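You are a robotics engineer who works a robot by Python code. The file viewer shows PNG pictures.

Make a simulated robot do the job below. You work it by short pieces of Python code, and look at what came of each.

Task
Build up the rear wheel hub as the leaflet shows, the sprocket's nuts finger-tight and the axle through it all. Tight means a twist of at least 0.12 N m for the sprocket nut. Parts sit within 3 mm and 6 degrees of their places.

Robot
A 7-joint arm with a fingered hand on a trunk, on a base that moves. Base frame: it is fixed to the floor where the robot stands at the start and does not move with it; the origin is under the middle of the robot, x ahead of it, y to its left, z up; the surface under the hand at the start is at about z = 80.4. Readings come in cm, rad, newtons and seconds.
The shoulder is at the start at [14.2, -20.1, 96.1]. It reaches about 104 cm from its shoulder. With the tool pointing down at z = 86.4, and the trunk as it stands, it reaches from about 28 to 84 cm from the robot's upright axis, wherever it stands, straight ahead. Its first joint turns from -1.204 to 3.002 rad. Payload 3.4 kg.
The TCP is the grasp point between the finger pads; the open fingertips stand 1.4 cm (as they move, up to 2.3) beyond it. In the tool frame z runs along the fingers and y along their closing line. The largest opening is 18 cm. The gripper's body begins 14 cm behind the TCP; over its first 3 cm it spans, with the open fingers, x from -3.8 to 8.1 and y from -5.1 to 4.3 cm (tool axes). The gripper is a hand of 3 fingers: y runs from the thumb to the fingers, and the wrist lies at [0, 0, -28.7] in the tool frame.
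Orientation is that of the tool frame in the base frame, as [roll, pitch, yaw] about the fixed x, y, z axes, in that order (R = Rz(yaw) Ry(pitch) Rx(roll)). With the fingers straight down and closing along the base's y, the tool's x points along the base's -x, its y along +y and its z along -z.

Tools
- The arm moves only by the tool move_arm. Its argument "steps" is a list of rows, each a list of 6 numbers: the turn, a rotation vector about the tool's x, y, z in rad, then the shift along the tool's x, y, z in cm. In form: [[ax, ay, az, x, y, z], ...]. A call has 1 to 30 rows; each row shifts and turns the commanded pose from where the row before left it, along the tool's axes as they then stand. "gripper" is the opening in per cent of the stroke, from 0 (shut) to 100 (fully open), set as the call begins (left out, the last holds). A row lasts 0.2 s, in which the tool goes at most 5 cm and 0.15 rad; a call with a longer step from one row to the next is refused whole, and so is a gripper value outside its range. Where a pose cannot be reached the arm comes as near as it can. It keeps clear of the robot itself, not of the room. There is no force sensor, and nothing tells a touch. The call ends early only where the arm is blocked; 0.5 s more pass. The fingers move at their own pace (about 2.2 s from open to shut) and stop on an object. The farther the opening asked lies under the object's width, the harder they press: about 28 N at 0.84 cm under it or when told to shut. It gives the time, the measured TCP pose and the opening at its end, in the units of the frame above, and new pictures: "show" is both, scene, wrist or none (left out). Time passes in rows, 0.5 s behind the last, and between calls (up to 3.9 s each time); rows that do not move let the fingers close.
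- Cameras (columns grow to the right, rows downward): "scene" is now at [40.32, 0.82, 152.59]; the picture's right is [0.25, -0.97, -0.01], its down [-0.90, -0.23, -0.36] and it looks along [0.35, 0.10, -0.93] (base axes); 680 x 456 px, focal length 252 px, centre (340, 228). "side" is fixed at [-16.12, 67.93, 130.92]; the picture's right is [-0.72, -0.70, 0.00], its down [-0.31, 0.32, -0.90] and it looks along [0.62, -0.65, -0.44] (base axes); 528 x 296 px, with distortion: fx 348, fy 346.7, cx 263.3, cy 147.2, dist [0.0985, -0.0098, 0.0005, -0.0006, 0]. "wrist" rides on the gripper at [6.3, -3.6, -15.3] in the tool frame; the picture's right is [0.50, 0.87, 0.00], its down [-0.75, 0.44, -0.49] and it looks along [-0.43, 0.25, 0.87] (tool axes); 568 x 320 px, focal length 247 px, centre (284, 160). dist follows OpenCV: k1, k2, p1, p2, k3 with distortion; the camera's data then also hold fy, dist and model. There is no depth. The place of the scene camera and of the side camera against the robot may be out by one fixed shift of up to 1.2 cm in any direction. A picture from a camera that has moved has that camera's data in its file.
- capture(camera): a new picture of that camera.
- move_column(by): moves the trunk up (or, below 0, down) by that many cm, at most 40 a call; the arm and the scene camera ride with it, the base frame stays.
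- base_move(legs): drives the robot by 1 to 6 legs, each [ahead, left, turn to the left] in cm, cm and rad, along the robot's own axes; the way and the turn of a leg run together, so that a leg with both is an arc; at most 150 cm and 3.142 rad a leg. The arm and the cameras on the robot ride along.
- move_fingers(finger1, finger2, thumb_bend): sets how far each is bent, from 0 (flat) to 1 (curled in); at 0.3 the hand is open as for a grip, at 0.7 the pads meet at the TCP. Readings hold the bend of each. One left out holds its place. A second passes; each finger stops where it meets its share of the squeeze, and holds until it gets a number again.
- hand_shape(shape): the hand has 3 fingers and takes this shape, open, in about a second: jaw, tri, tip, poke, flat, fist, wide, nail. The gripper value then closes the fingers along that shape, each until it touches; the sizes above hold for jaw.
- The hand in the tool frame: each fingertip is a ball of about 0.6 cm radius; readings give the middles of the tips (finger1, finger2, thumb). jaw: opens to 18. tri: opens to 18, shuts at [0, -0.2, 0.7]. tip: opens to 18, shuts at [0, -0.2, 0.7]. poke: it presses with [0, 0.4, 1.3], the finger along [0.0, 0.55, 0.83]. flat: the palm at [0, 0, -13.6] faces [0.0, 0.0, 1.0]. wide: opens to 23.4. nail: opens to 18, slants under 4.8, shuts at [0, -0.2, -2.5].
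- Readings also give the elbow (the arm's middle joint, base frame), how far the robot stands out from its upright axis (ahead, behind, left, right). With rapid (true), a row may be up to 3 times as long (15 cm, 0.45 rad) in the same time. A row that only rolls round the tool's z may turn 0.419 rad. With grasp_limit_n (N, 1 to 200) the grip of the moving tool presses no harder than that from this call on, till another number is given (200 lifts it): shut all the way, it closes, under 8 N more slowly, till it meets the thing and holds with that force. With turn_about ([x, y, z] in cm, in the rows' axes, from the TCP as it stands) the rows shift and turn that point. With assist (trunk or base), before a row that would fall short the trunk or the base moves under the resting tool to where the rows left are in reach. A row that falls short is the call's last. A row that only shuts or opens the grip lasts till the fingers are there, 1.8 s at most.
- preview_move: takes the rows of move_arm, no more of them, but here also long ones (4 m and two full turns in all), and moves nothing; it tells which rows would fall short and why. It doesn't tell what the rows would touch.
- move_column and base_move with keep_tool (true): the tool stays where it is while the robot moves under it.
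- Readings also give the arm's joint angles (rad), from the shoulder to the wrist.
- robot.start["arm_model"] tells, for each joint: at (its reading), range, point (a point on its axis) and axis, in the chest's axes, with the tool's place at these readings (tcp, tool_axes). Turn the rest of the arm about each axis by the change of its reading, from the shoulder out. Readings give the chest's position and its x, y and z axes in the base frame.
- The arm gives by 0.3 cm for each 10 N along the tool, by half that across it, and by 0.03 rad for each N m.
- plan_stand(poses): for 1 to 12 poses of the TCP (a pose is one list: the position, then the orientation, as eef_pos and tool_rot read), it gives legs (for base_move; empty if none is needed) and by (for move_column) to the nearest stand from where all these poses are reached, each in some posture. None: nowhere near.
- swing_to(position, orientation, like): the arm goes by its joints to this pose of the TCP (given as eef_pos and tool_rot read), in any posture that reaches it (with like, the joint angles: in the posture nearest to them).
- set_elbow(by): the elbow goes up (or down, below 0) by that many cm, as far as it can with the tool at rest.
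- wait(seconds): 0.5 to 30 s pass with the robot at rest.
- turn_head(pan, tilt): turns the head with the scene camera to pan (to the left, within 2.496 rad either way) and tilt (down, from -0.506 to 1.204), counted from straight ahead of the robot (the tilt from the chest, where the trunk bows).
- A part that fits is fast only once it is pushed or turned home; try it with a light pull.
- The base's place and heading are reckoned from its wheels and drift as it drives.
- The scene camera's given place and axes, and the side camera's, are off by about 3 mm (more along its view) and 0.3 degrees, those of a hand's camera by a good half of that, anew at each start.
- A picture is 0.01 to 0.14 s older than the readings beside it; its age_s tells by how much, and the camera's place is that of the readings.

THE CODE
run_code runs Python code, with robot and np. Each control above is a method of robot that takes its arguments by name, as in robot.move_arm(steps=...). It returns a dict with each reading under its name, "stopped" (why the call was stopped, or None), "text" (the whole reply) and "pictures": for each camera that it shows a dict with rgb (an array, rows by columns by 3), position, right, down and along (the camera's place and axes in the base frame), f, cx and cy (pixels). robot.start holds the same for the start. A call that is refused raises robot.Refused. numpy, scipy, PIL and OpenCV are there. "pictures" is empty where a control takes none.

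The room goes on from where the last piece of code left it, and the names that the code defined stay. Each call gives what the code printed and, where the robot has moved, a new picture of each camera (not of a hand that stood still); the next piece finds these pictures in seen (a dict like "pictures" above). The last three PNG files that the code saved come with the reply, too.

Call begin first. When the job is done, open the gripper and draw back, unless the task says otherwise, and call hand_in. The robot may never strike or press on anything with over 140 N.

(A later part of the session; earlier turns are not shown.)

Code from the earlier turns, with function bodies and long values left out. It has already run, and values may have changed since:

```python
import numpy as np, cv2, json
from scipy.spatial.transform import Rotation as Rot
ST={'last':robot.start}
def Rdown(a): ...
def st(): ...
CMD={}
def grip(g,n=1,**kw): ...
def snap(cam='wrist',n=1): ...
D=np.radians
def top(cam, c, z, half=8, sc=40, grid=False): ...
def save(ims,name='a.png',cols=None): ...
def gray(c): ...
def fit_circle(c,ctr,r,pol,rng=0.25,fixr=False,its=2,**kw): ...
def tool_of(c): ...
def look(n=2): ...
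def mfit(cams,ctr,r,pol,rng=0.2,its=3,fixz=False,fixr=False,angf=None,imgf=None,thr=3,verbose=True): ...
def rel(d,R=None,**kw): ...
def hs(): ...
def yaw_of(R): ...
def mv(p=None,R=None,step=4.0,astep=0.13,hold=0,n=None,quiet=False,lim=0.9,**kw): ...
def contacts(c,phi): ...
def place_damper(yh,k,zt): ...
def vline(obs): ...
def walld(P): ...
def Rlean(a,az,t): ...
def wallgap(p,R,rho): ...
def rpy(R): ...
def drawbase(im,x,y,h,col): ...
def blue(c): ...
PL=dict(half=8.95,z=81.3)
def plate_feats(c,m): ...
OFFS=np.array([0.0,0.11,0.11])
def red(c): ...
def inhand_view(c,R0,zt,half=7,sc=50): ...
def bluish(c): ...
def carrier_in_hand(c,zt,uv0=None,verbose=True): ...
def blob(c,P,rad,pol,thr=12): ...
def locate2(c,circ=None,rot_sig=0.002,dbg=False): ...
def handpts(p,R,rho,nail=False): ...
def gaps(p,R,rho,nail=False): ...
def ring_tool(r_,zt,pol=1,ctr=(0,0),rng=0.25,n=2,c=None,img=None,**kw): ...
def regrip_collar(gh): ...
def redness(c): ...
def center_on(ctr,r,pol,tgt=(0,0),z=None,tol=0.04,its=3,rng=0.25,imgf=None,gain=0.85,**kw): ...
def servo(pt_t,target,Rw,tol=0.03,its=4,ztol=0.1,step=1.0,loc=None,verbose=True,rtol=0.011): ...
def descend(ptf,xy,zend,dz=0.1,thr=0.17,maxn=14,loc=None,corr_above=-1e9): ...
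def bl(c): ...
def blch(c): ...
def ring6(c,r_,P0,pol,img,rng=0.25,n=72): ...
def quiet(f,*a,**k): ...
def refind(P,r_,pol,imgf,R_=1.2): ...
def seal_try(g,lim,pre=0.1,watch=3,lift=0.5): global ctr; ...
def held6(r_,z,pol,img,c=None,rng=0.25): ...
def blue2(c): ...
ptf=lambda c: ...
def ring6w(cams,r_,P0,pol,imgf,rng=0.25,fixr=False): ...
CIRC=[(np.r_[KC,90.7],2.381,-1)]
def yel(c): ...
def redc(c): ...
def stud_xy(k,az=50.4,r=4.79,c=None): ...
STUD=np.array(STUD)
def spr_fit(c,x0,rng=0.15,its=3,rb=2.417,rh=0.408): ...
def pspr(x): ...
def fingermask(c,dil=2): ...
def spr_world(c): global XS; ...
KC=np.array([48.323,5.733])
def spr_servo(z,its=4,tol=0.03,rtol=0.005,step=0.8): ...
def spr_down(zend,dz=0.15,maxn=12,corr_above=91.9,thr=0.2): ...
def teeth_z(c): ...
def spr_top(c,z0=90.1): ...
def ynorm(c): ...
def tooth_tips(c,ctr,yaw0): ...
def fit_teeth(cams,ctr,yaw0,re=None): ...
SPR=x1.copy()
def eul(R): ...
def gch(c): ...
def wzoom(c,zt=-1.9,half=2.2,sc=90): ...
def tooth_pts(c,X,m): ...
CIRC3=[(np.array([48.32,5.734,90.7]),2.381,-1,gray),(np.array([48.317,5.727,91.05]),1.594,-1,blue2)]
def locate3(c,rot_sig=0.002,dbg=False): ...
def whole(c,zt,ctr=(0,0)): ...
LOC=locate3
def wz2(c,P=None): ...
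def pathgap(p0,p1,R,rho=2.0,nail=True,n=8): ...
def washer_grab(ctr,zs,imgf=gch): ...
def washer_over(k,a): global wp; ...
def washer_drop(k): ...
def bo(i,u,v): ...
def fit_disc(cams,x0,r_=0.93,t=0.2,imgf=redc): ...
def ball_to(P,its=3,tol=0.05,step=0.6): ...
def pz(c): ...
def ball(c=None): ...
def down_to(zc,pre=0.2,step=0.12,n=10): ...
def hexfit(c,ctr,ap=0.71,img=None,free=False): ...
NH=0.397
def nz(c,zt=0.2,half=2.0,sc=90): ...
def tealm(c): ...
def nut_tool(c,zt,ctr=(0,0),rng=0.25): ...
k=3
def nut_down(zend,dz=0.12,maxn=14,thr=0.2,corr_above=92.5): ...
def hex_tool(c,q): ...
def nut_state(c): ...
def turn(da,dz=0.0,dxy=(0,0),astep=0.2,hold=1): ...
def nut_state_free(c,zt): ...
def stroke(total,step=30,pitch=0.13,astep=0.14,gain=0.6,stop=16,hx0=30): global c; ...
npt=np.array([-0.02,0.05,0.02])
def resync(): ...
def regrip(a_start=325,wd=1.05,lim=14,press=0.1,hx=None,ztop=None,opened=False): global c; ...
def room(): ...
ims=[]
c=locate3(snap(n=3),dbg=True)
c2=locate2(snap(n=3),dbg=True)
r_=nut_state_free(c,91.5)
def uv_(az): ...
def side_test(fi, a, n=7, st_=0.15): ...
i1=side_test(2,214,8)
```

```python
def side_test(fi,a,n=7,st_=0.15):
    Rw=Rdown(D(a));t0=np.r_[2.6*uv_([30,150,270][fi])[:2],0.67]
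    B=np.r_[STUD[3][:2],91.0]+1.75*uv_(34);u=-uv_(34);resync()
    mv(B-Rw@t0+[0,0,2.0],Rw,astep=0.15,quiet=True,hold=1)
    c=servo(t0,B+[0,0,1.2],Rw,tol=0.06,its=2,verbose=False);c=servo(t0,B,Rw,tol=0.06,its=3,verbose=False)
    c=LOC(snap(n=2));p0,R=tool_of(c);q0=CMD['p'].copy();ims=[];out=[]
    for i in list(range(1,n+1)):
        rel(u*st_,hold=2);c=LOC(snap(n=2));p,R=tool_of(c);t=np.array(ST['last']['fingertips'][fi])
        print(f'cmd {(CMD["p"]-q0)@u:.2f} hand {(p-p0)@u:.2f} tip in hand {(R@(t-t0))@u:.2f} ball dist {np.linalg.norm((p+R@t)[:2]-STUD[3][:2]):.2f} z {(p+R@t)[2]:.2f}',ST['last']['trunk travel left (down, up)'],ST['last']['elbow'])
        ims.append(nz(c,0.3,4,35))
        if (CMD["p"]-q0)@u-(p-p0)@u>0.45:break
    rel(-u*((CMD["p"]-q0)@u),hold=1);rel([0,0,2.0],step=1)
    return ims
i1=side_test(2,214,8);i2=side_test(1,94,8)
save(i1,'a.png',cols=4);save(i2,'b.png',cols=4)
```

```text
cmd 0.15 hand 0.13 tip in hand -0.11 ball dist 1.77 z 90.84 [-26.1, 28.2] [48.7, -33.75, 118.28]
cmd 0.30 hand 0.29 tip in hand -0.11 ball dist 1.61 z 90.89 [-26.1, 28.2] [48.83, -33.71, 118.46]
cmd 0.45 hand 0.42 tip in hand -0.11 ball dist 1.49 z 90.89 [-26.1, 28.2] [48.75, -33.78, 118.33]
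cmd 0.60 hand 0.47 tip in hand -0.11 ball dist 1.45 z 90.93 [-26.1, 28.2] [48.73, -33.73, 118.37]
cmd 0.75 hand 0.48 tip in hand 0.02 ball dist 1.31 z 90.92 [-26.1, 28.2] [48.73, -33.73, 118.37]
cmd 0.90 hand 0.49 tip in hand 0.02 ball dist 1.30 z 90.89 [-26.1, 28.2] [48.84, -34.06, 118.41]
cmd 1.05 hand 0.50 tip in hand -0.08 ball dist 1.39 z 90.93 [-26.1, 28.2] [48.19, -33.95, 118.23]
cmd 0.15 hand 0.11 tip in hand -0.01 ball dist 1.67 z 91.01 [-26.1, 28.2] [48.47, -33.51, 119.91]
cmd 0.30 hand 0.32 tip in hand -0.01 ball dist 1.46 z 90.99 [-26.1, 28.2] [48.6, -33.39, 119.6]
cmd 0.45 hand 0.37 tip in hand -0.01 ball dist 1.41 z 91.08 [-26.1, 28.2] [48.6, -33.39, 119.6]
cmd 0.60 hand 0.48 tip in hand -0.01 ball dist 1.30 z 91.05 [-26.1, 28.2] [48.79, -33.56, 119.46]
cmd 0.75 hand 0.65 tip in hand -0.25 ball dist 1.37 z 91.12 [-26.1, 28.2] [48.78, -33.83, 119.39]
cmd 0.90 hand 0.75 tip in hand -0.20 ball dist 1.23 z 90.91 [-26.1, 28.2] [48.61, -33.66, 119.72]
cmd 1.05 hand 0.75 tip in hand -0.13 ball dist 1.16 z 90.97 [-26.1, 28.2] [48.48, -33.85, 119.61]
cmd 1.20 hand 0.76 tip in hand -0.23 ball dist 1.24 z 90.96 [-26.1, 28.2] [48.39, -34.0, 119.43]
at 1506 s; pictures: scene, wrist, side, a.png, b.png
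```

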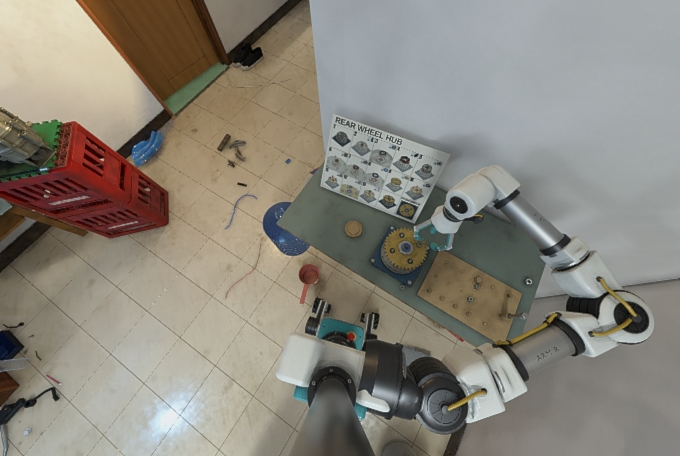

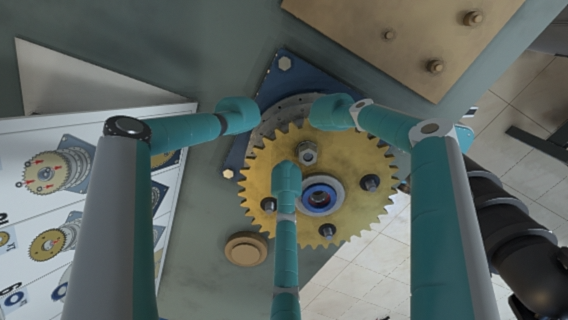

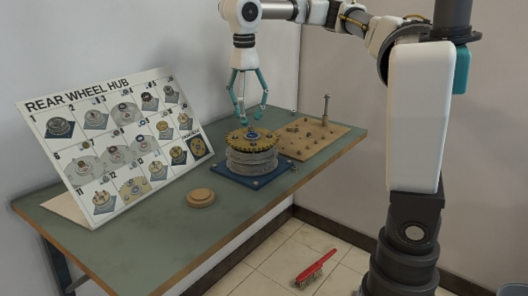

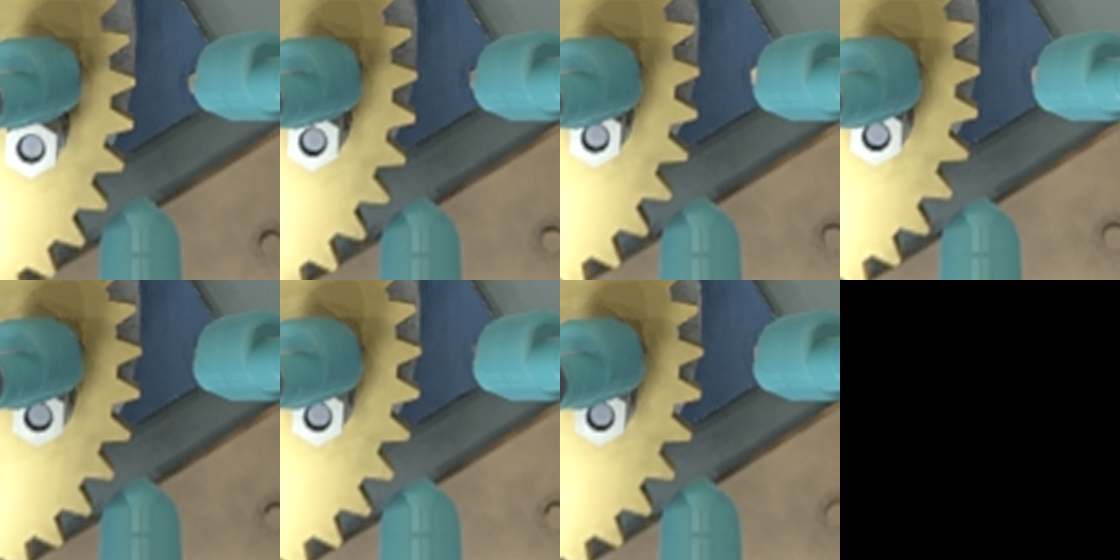

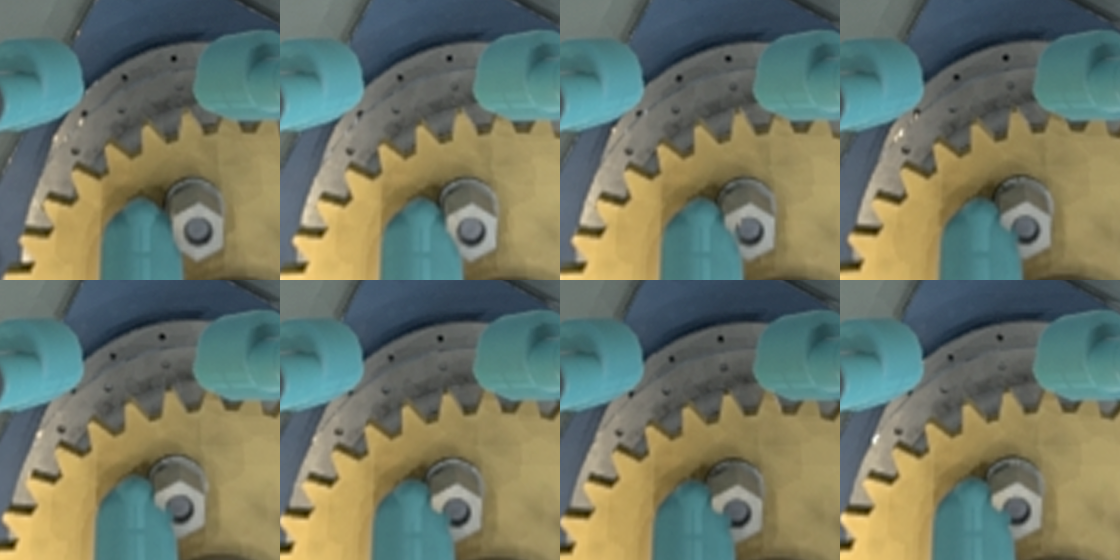

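```python
def nut_az(c,zt=91.47,P=None):
    """flat azimuth from the visible top edges (robust line fit)"""
    P=np.r_[STUD[k][:2],zt] if P is None else P
    f=fit_circle(c,P,0.41,1,0.15,its=2,img=redc(c),mask=tealm(c),n=48)
    if f is not None and np.linalg.norm(f[0][:2]-P[:2])<0.25:P=f[0]
    return hexfit(c,P,0.70)[0],P
def crank(psi,gam_=20,s=0.08,emax=0.6,n=12,st_=0.12,zb=91.0,turnmax=25,zt=91.47):
    global CR_log
    a=(psi+gam_)%360;Rw=Rdown(D(a));t0=np.array([0,-2.6,0.67]);N=uv_(psi);W=uv_(psi-90);f=uv_(psi+180+gam_);A=np.r_[STUD[k][:2],zb]
    B=A+N*(0.7+0.64)+W*s-f*0.35;resync();ims=[];CR_log=[]
    for t in ([2.25,1.3,0.67],[-2.25,1.3,0.67]):
        q=B+Rw@(np.array(t)-t0);print('finger clear: boss',round(np.linalg.norm(q[:2]-KC)-2.42,2),'studs',np.linalg.norm(STUD[:,:2]-q[:2],axis=1).min().round(2))
    if CMD['p'][2]<93.3:rel([0,0,93.5-CMD['p'][2]],step=1)
    mv(B-Rw@t0+[0,0,2.0],Rw,astep=0.15,quiet=True,hold=1)
    c=servo(t0,B+[0,0,1.2],Rw,tol=0.06,its=2,verbose=False);c=servo(t0,B,Rw,tol=0.04,its=4,verbose=False)
    c=LOC(snap(n=2));p0,R=tool_of(c);q0=CMD['p'].copy();h0,_=nut_az(c,zt);h=h0;print('start',(p0+R@t0-B).round(2),'nut',h0);ims.append(top(c,A,zt,2.0,60))
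    for i in range(n):
        rel(f*st_,hold=2);c=LOC(snap(n=2));p,R=tool_of(c);e=(CMD['p']-q0)-(p-p0);b=p+R@t0-A
        hh,P=nut_az(c,zt);h=h+((hh-h+30)%60-30);ps=psi+h-h0;N2=uv_(ps);W2=uv_(ps-90);CR_log.append(c)
        print(f'give along {e@f:.2f} across {e@uv_(psi-90+gam_):.2f} z {e[2]:.2f} ball n {b@N2:.2f} s {b@W2:.2f} z {b[2]:.2f} nut {h-h0:.0f} shift {np.round(c["shift"],2)} thumb {ST["last"]["fingertips"][2]}')
        ims.append(top(c,A,zt,2.0,60))
        if np.linalg.norm(e[:2])>emax or h0-h>turnmax or b@W2>0.9:break
    rel(-f*((CMD['p']-q0)@f),step=0.3,hold=1);c=LOC(snap(n=2));hh,P=nut_az(c,zt);print('after',hh,P);ims.append(top(c,A,zt,2.0,60));rel([0,0,2.0],step=1)
    save(ims,'a.png',cols=5);return hh
k=3;grip(4/18*100,2,grasp_limit_n=40)
c=LOC(snap(n=2));print(nut_az(c))
h=crank(274,emax=0.5)
```

```text
(32.0, array([51.952,  2.65 , 91.47 ]))
finger clear: boss 4.16 studs 3.43
finger clear: boss 7.39 studs 5.1
start [ 0.01  0.01 -0.04] nut 29.999999999999996
give along 0.05 across 0.04 z -0.03 ball n 1.58 s -0.00 z -0.01 nut 2 shift [0.01 0.14 0.21] thumb [-0.02, -2.56, 0.72]
give along -0.01 across 0.11 z -0.03 ball n 1.39 s -0.04 z -0.01 nut 1 shift [-0.03  0.08  0.22] thumb [-0.02, -2.56, 0.72]
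give along -0.02 across 0.03 z -0.08 ball n 1.30 s 0.05 z 0.03 nut 0 shift [0.1  0.11 0.15] thumb [-0.02, -2.56, 0.72]
give along -0.01 across 0.04 z -0.03 ball n 1.19 s 0.08 z -0.02 nut 0 shift [0.05 0.12 0.16] thumb [-0.02, -2.61, 0.67]
give along 0.07 across 0.04 z -0.03 ball n 1.15 s 0.11 z -0.01 nut 1 shift [0.06 0.12 0.16] thumb [-0.02, -2.61, 0.67]
give along 0.14 across 0.04 z -0.09 ball n 1.10 s 0.15 z 0.05 nut 2 shift [-0.05  0.11  0.11] thumb [-0.02, -2.61, 0.67]
give along 0.23 across -0.02 z -0.05 ball n 1.10 s 0.22 z 0.01 nut 2 shift [-0.08  0.08  0.15] thumb [0.03, -2.58, 0.68]
give along 0.33 across -0.06 z -0.09 ball n 1.07 s 0.25 z 0.05 nut 1 shift [0.09 0.11 0.19] thumb [0.04, -2.55, 0.87]
give along 0.42 across -0.02 z -0.02 ball n 1.02 s 0.29 z -0.02 nut 5 shift [-0.02  0.07  0.17] thumb [-0.03, -2.61, 0.74]
give along 0.46 across -0.10 z -0.08 ball n 0.99 s 0.31 z 0.04 nut 1 shift [0.03 0.03 0.19] thumb [-0.08, -2.68, 0.81]
give along 0.57 across -0.10 z -0.02 ball n 0.98 s 0.28 z -0.02 nut -1 shift [-0.02  0.09  0.18] thumb [0.06, -2.7, 0.65]
after 31.0 [52.04  2.64 91.47]
at 1528 s; pictures: scene, wrist, side, a.png
```

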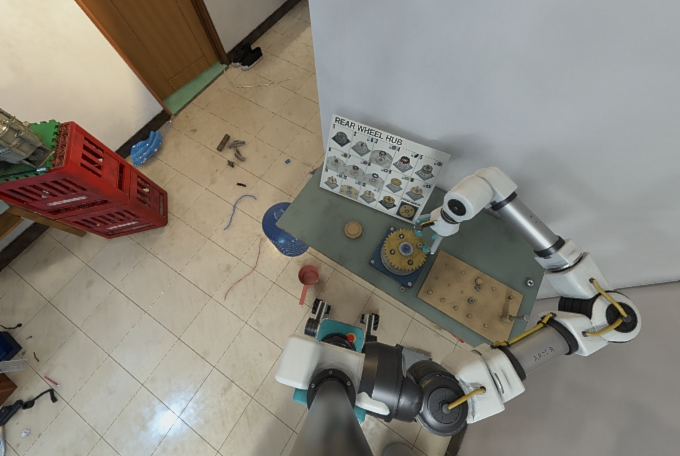

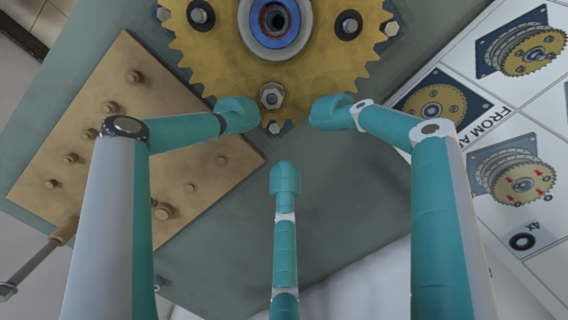

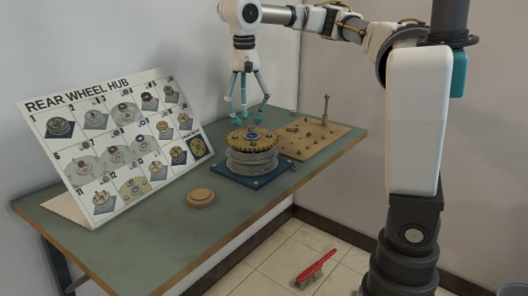

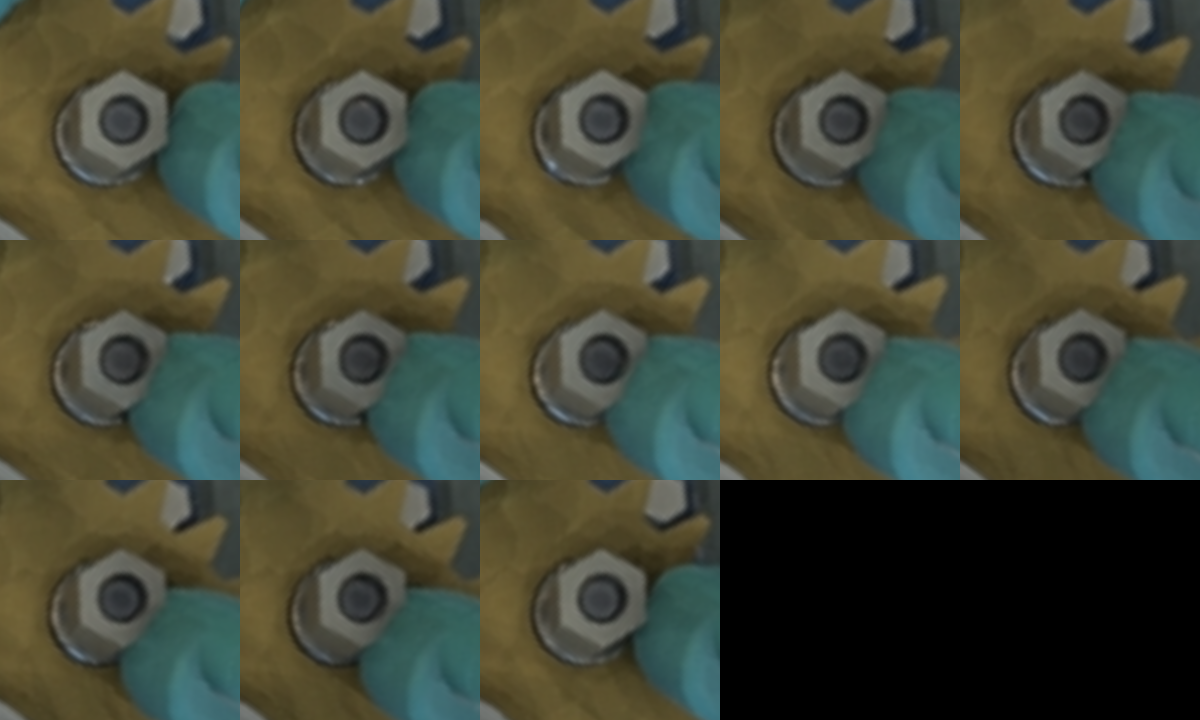

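```python
def crank2(psi,s=0.1,en=0.55,ew=0.55,zb=91.0,turnmax=25,zt=91.47,tw=30,nmax=16):
    global CR_log
    a=(psi+tw)%360;Rw=Rdown(D(a));t0=np.array([0,-2.6,0.67]);N=uv_(psi);W=uv_(psi-90);A=np.r_[STUD[k][:2],zb]
    B=A+N*1.6+W*s;resync();ims=[];CR_log=[]
    for t in ([2.25,1.3,0.67],[-2.25,1.3,0.67]):
        q=B+Rw@(np.array(t)-t0);cb=np.linalg.norm(q[:2]-KC)-2.42;cs=np.linalg.norm(STUD[:,:2]-q[:2],axis=1).min();assert cb>1.3 and cs>2.3,(cb,cs)
    if CMD['p'][2]<93.3:rel([0,0,93.5-CMD['p'][2]],step=1)
    mv(B-Rw@t0+[0,0,2.0],Rw,astep=0.15,quiet=True,hold=1)
    c=servo(t0,B+[0,0,1.2],Rw,tol=0.06,its=2,verbose=False);c=servo(t0,B,Rw,tol=0.04,its=4,verbose=False)
    c=LOC(snap(n=2));p0,R=tool_of(c);q0=CMD['p'].copy();h0,_=nut_az(c,zt);h=h0;print('start',(p0+R@t0-B).round(2),'nut',round(h0));ims.append(top(c,A,zt,2.0,50))
    e=np.zeros(3);N2,W2=N,W;best=0
    for i in range(nmax):
        fn=-e@N2;fw=e@W2
        if i==0:d=-N*0.45
        else:d=-N2*np.clip(en-fn,-0.05,0.2)+W2*(np.clip(min(ew,fn*1.0)-fw,0,0.12) if fn>0.3 else 0)
        rel(d,hold=2);c=LOC(snap(n=2));p,R=tool_of(c);e=(CMD['p']-q0)-(p-p0);b=p+R@t0-A
        hh,P=nut_az(c,zt);h=h+((hh-h+30)%60-30);ps=psi+(h-h0 if abs(h-h0)>3 else 0);N2=uv_(ps);W2=uv_(ps-90);CR_log.append(c)
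        fn=-e@N2;fw=e@W2;tq=0.667*(fn*min(b@W2,0.4)+fw*0.6);best=max(best,tq)
        print(f'give n {fn:.2f} w {fw:.2f} z {e[2]:.2f} ball n {b@N2:.2f} s {b@W2:.2f} z {b[2]:.2f} nut {h-h0:.0f} twist {tq:.3f} thumb {ST["last"]["fingertips"][2]}')
        ims.append(top(c,A,zt,2.0,50))
        if (fw>ew-0.05 and fn>en-0.08) or h0-h>turnmax or b@W2>0.6:break
    rel(-W2*max(fw,0),step=0.3,hold=0);rel(N2*(max(fn,0)+0.65),step=0.3,hold=1);c=LOC(snap(n=2));hh,P=nut_az(c,zt);print('after',round(hh),P,'best',round(best,3));ims.append(top(c,A,zt,2.0,50));rel([0,0,2.0],step=1)
    save(ims,'a.png',cols=6);return hh
h=crank2(271,en=0.55,ew=0.45)
```

```text
start [-0.03  0.04  0.04] nut 32
give n -0.03 w 0.00 z 0.01 ball n 1.07 s 0.12 z 0.03 nut -2 twist -0.002 thumb [0.01, -2.58, 0.82]
give n 0.07 w 0.03 z 0.05 ball n 0.97 s 0.09 z -0.01 nut -0 twist 0.017 thumb [-0.01, -2.65, 0.71]
give n 0.18 w 0.07 z 0.04 ball n 0.89 s 0.05 z 0.00 nut 1 twist 0.035 thumb [-0.05, -2.82, 0.66]
give n 0.35 w 0.06 z 0.06 ball n 0.86 s 0.06 z -0.01 nut 1 twist 0.039 thumb [0.03, -2.85, 0.89]
give n 0.55 w 0.12 z 0.06 ball n 0.86 s 0.13 z -0.00 nut 1 twist 0.094 thumb [-0.02, -2.71, 0.73]
give n 0.46 w 0.07 z 0.07 ball n 0.76 s 0.30 z -0.01 nut -1 twist 0.121 thumb [-0.02, -2.71, 0.73]
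give n 0.05 w -0.14 z -0.04 ball n 0.26 s 0.63 z 0.08 nut -1 twist -0.042 thumb [-0.04, -2.85, 0.8]
after 25 [52.071  2.676 91.47 ] best 0.121
at 1541 s; pictures: scene, wrist, side, a.png
```

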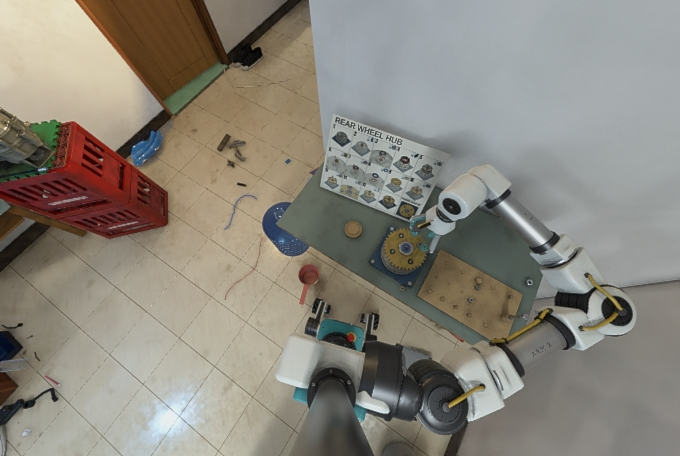

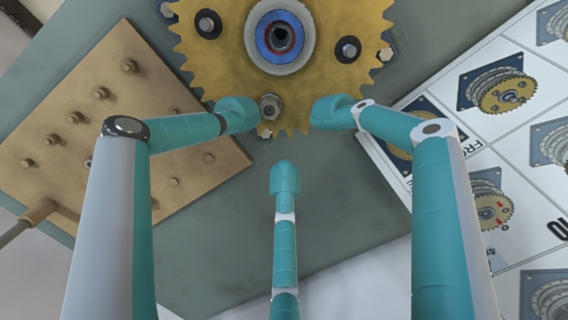

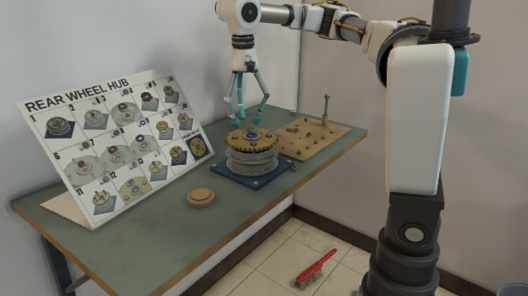

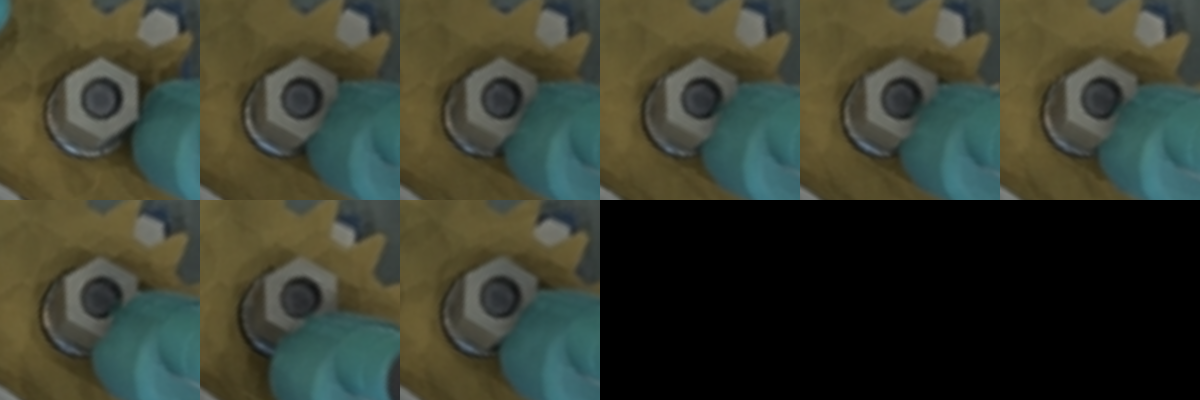

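```python
def survey(yaws=(270,150,30),z=95.0):
    out=[]
    for a in yaws:
        mv([48.3,5.6,z],Rdown(D(a)),hold=2,astep=0.15,quiet=True);out.append(locate2(snap(n=3),dbg=True))
    return out
resync();mv([48.3,5.6,96],step=2,quiet=True);grip(12/18*100,4)
V11=survey()
fit_teeth(V11,SPR[:3],SPR[5],re=SPR[6])
print(mfit(V11,np.r_[STUD[3][:2],91.5],0.41,1,0.15,imgf=redc),[nut_az(c)[0] for c in V11])
print(mfit(V11,[KC[0],KC[1],91.05],1.59,-1,0.15,imgf=blue2))
save([top(c,KC,91.4,6,42) for c in V11],'b.png')
grip(2.5/18*100,4);mv([52,-12,96],Rdown(D(150)),astep=0.15,quiet=True)
NV2=[]
for p,a in (([52,-22.5,86],150),([52,-22.5,86],60),([52,-22.5,86],250)):
    mv(p,Rdown(D(a)),astep=0.15,quiet=True,hold=2);NV2.append(look(3))
save([top(c,[53,-23],82.15,6,42) for c in NV2],'a.png');print(PL)
```

```text
n 58 0 [48] med 0.72 [-0.022 -0.094  0.068] [4.5 0.5 2.8]
n 47 2 [48] med 0.45 [-0.042 -0.091  0.12 ] [ 3.3 -1.   5.5]
n 56 0 [48] med 0.36 [ 0.004 -0.086  0.057] [ 3.5 -0.3  2.4]
[48.32   5.783 90.111] tilt [0.45 0.05] yaw 6.75 re 7.186 [30, 28, 29] 0.2
[52.07   2.746 91.486  0.419] n [72, 72, 72] med 0.009
[52.07   2.746 91.486  0.419] [24.000000000000004, 25.0, 25.0]
[48.315  5.729 91.035  1.6  ] n [72, 72, 72] med 0.012
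[48.315  5.729 91.035  1.6  ]
{'half': np.float64(8.751705421230422), 'z': np.float64(81.30909392931491)}
at 1568 s; pictures: scene, wrist, side, b.png, a.png
```

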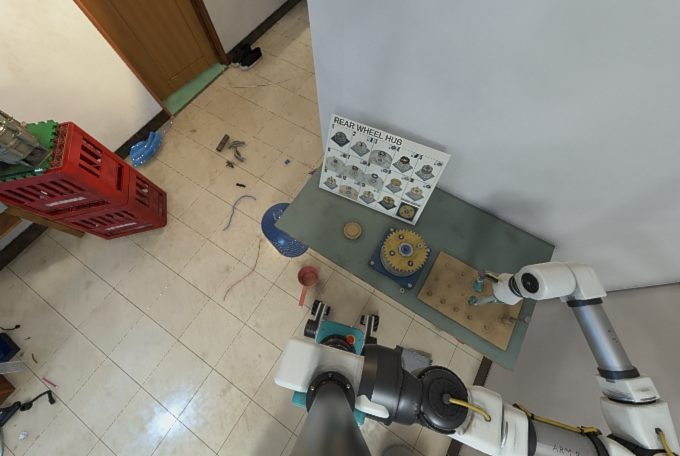

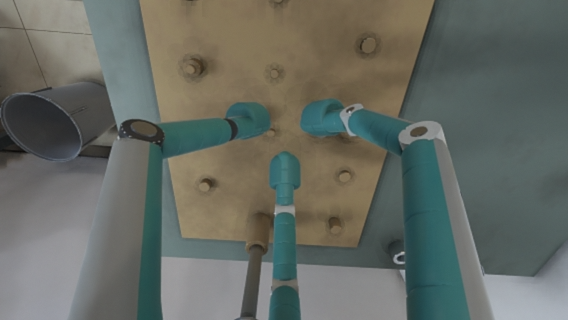

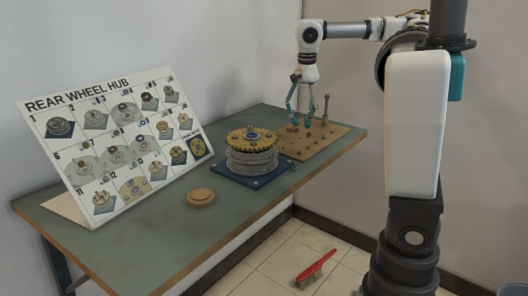

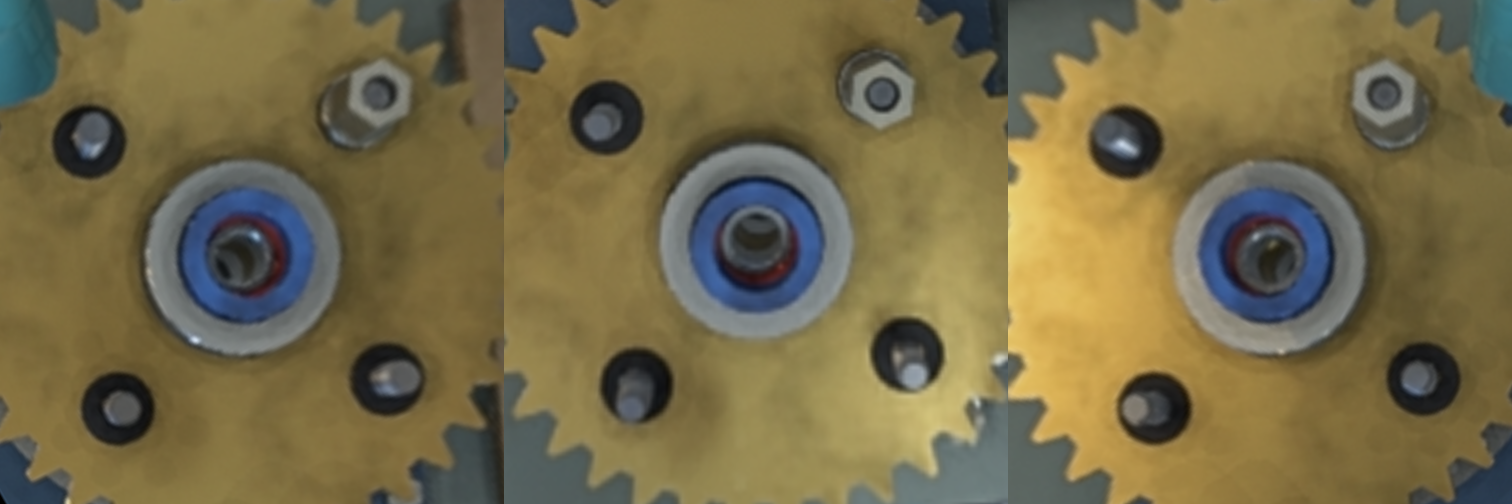

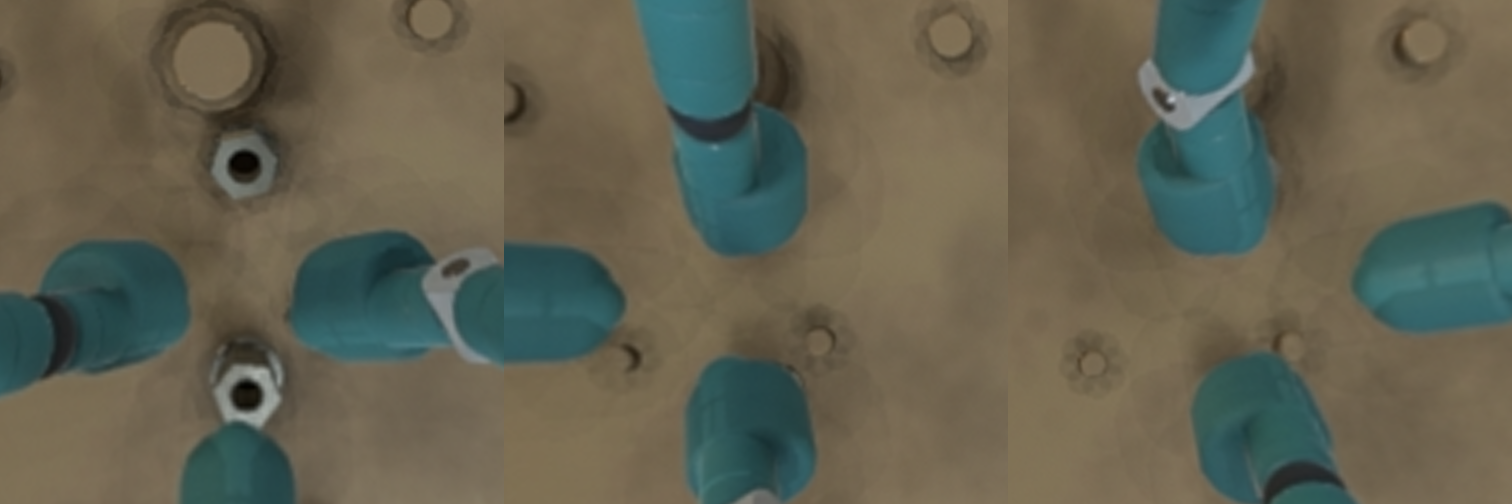

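```python
def nut_pick(P,a,zs,lim=12):
    global npt
    Rw=Rdown(D(a));mv([P[0],P[1],zs+4.0],Rw,astep=0.15,quiet=True,hold=2)
    ctr=refind([P[0],P[1],zs+1.3],NH,1,redc,0.6)
    c,ctr=center_on(ctr,NH,1,z=zs+3.0,imgf=redc,rng=0.25,its=2)
    h=hexfit(c,ctr)[0];a0=np.degrees(yaw_of(tool_of(c)[1]));da=(h-30-a0+30)%60-30;print('flats',h,'da',da)
    if abs(da)>2:rel([0,0,0],Rot.from_euler('z',D(np.clip(da,-10,10))).as_matrix()@CMD['R'])
    c,ctr=center_on(ctr,NH,1,z=zs+1.5,imgf=redc,rng=0.25,its=4)
    im=[nz(c)];grip(1.05/18*100,4,grasp_limit_n=lim);hs()
    c=look();zt=tool_of(c)[0][2]-ctr[2];print(nut_tool(c,zt));im.append(nz(c))
    rel([0,0,1.2],step=0.5);c=look();h=nut_tool(c,zt);print(h);npt=h[0];im.append(nz(c));save(im,'a.png')
resync();nut_pick([49.6,-22.87],212,80.82)
```

```text
obj [ 49.45  -22.844  82.12 ] 0.402 tool [ 49.692 -22.781  84.913] d [-0.246 -0.065 -1.093] tilt [-1.1  1.5  0. ]
  obj [ 49.379 -22.948  82.12 ] 0.402 tool [ 49.389 -22.972  83.844] d [-0.012  0.023  0.   ] tilt [-1.   1.3  0. ]
flats 53.0 da -8.806826500287798
  obj [ 49.436 -22.77   82.12 ] 0.404 tool [ 49.424 -22.75   83.798] d [ 0.016 -0.022 -1.478] tilt [-1.8 -2.3 -0. ]
  obj [ 49.454 -22.803  82.12 ] 0.399 tool [ 49.373 -22.822  82.299] d [0.081 0.019 0.   ] tilt [-2.  -2.6 -0. ]
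  obj [ 49.423 -22.827  82.12 ] 0.403 tool [ 49.463 -22.859  82.355] d [-0.039  0.032  0.   ] tilt [-1.3 -2.1 -0. ]
  obj [ 49.421 -22.829  82.12 ] 0.404 tool [ 49.468 -22.871  82.355] d [-0.047  0.042  0.   ] tilt [-1.2 -2.1 -0. ]
w 1.37 bend [0.68, 0.69, 0.67] tips [[1.01, 0.69, 0.63], [-0.86, 0.52, 0.63], [-0.04, -1.0, 0.63]]
(array([0.084, 0.046, 0.235]), np.float64(0.407), np.float64(0.004), 48)
(array([0.08 , 0.044, 0.235]), np.float64(0.414), np.float64(0.004), 48)
at 1577 s; pictures: scene, wrist, side, a.png
```

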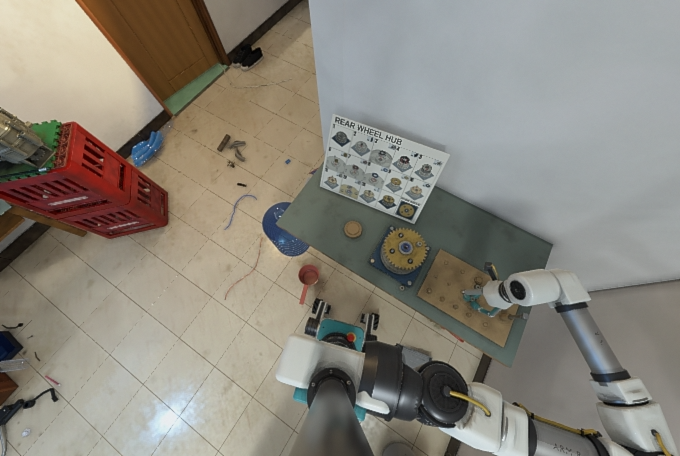

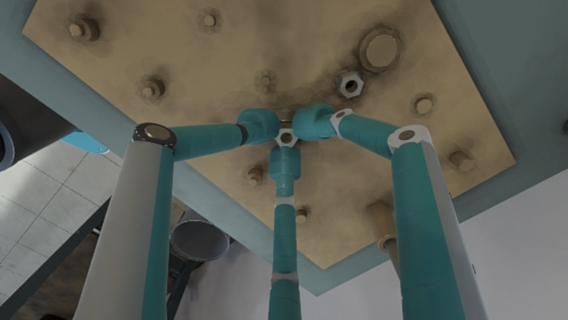

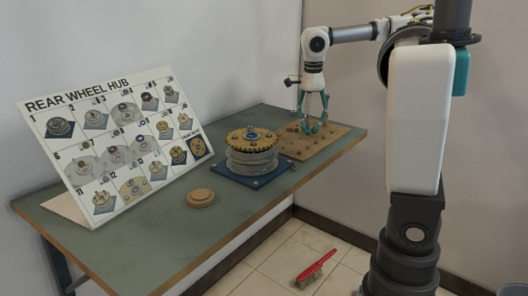

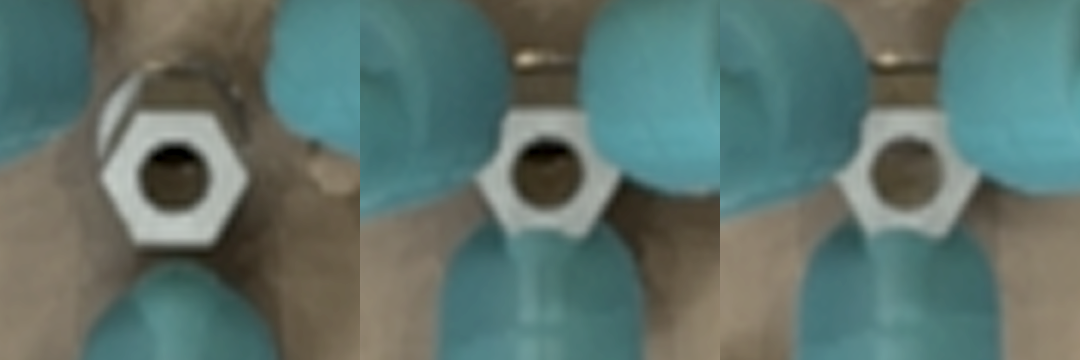

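```python
def reref(raw):
    global OFFS,SPR,STUD,KC,CIRC,CIRC3
    for it in range(3):
        V=[locate2(c,circ=[]) for c in raw];OFFS=np.mean([c['shift'] for c in V],0)
    V=[locate2(c,circ=[],dbg=True) for c in raw]
    x=fit_teeth(V,SPR[:3],SPR[5],re=SPR[6]);s=mfit(V,CIRC3[1][0],1.594,-1,0.15,imgf=blue2,fixz=True)
    dy=x[5]-SPR0[5];sh=s[:2]-np.array([48.317,5.727]);Rz=Rot.from_euler('z',dy).as_matrix()[:2,:2]
    SPR=x.copy();SPR[2]=SPR0[2];SPR[3:5]=SPR0[3:5];KC=KC0+sh
    STUD=STUD0.copy();STUD[:,:2]=KC+(STUD0[:,:2]-KC0)@Rz.T
    CIRC3=[(np.r_[np.array([48.318,5.736])+sh,90.613],2.453,-1,gray),(np.r_[s[:2],91.05],1.594,-1,blue2)]
    CIRC=[(np.r_[np.array([48.32,5.734])+sh,90.7],2.381,-1)]
    print('OFFS',OFFS,'dyaw',np.degrees(dy).round(2),'shift',sh,'sprocket',x[:2]-SPR0[:2])
    return [locate3(c) for c in raw]
SPR0=SPR.copy();STUD0=STUD.copy();KC0=KC.copy()
mv([49.5,-21,96],step=2.0,quiet=True);raw=[]
for a in (60,170,280):
    mv([48.3,5.6,97],Rdown(D(a)),step=2.5,astep=0.15,quiet=True,hold=2);raw.append(snap(n=3))
hs();V12=reref(raw)
for j in range(3):
    x=mfit(V12,STUD[j],0.3,-1,0.08,imgf=gray,thr=1.5,verbose=False);print(j,x,(x[:2]-STUD[j][:2]).round(3))
x=mfit(V12,np.r_[STUD[3][:2],91.5],0.41,1,0.15,imgf=redc);print((x[:2]-STUD[3][:2]).round(3))
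ims=[]
for c in V12:
    im=top(c,KC,91.38,6,42)
    for s in STUD:cv2.circle(im,(int(round((KC[1]+6-s[1])*42-0.5)),int(round((KC[0]+6-s[0])*42-0.5))),14,(255,0,0),1)
    ims.append(im)
save(ims,'a.png')
```

```text
w 1.37 bend [0.68, 0.69, 0.67] tips [[1.03, 0.46, 0.61], [-0.82, 0.41, 0.57], [-0.04, -1.12, 0.72]]
n 58 1 [] med 0.61 [-0.021  0.161  0.052] [-0.4 -0.3  2.4]
n 57 2 [] med 0.57 [-0.026  0.227  0.037] [ 0.3 -0.1  2.8]
n 59 1 [] med 0.73 [-0.057  0.177  0.092] [-0.5  0.6  2.5]
[48.336  5.938 90.041] tilt [0.16 0.19] yaw 6.82 re 7.186 [22, 22, 23] 0.3
[48.304  5.876 91.05   1.617] n [33, 26, 33] med 0.017
OFFS [-0.032  0.184  0.06 ] dyaw 1.13 shift [-0.013  0.149] sprocket [0.025 0.161]
0 [51.296  9.585 91.529  0.313] [ 0.003 -0.048]
1 [44.577  8.811 91.394  0.323] [ 0.013 -0.05 ]
2 [45.337  2.158 91.419  0.319] [0.01  0.021]
[52.065  2.91  91.543  0.417] n [72, 72, 0] med 0.006
[0.006 0.011]
at 1590 s; pictures: scene, wrist, side, a.png
```

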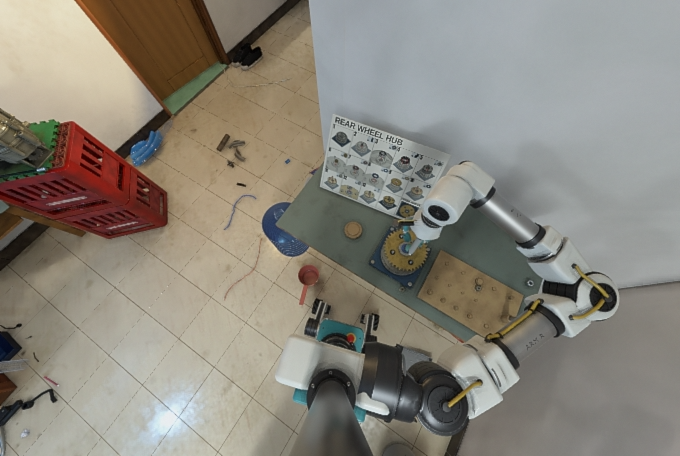

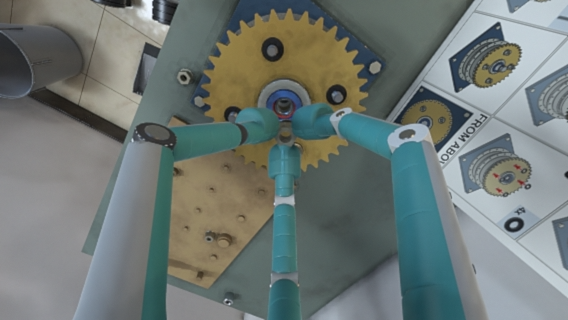

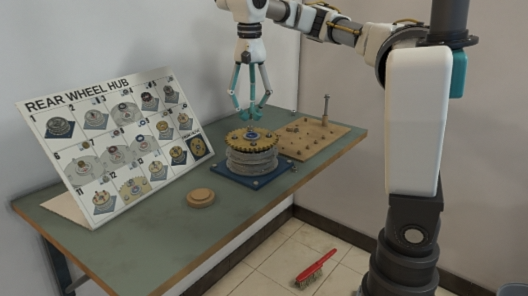

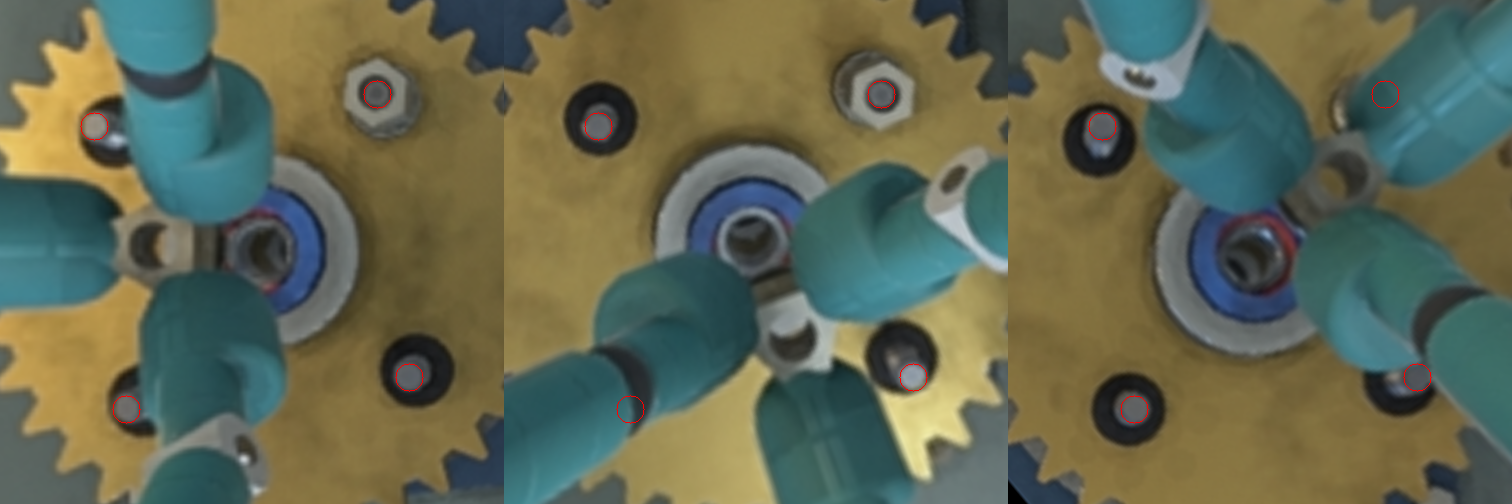

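```python
def nut_set(kk,a=335):
    global k,c,npt,ims
    k=kk;Rw=Rdown(D(a));mv(np.r_[STUD[k][:2]-OFFS[:2],95.3],Rw,step=2.5,astep=0.15,quiet=True,hold=2);print('q7',ST['last']['joint angles'][6])
    c=locate3(snap(n=2),dbg=True);h=nut_tool(c,npt[2],npt[:2]);print(h);npt=h[0]
    c=servo(npt,np.r_[STUD[k][:2],93.1],Rw,tol=0.03,its=5,rtol=0.006)
    ims=[nz(c,0.1,1.5,100)];c=nut_down(91.6,maxn=16)
    save(ims,'a.png',cols=6)
resync();nut_set(1)
```

```text
q7 -2.534
n 22 2 [16, 27] med 0.67 [0.012 0.066 0.037] [-1.6 -0.6  3.6]
(array([ 0.103, -0.016,  0.235]), np.float64(0.423), np.float64(0.005), 48)
  at [44.499  8.968 95.161] d [ 0.065 -0.106 -2.061] rot [1.9 1.6 5.6]
  at [44.444  8.757 93.076] d [0.119 0.104 0.024] rot [ 0.9  0.9 -3.1]
  at [44.609  8.84  93.154] d [-0.046  0.021 -0.054] rot [ 1.7 -0.  -1.7]
  at [44.561  8.873 93.038] d [ 0.002 -0.011  0.062] rot [ 1.4 -0.5 -1.4]
  P [44.567  8.869 93.044] d [-0.003 -0.008] in hand [ 0.097 -0.018] lag 0.0
  P [44.502  8.906 92.934] d [ 0.061 -0.044] in hand [ 0.096 -0.018] lag 0.01
  P [44.538  8.789 92.811] d [0.026 0.072] in hand [ 0.094 -0.018] lag 0.01
  P [44.583  8.924 92.624] d [-0.02  -0.062] in hand [ 0.079 -0.029] lag 0.0
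  P [44.576  8.907 92.622] d [-0.012 -0.045] in hand [ 0.079 -0.029] lag 0.12
  P [44.564  8.84  92.534] d [-0.     0.021] in hand [ 0.079 -0.033] lag 0.15
  P [44.53   8.885 92.372] d [ 0.034 -0.024] in hand [ 0.114 -0.047] lag 0.11
  P [44.537  8.857 92.3  ] d [0.027 0.004] in hand [ 0.098 -0.045] lag 0.16
  P [44.579  8.901 92.072] d [-0.015 -0.04 ] in hand [ 0.087 -0.058] lag 0.05
  P [44.608  8.856 91.94 ] d [-0.044  0.005] in hand [ 0.089 -0.034] lag 0.04
  P [44.599  8.865 91.934] d [-0.035 -0.003] in hand [ 0.071 -0.038] lag 0.15
  P [44.62   8.858 91.888] d [-0.057  0.003] in hand [ 0.053 -0.021] lag 0.22
at 1603 s; pictures: scene, wrist, side, a.png
```

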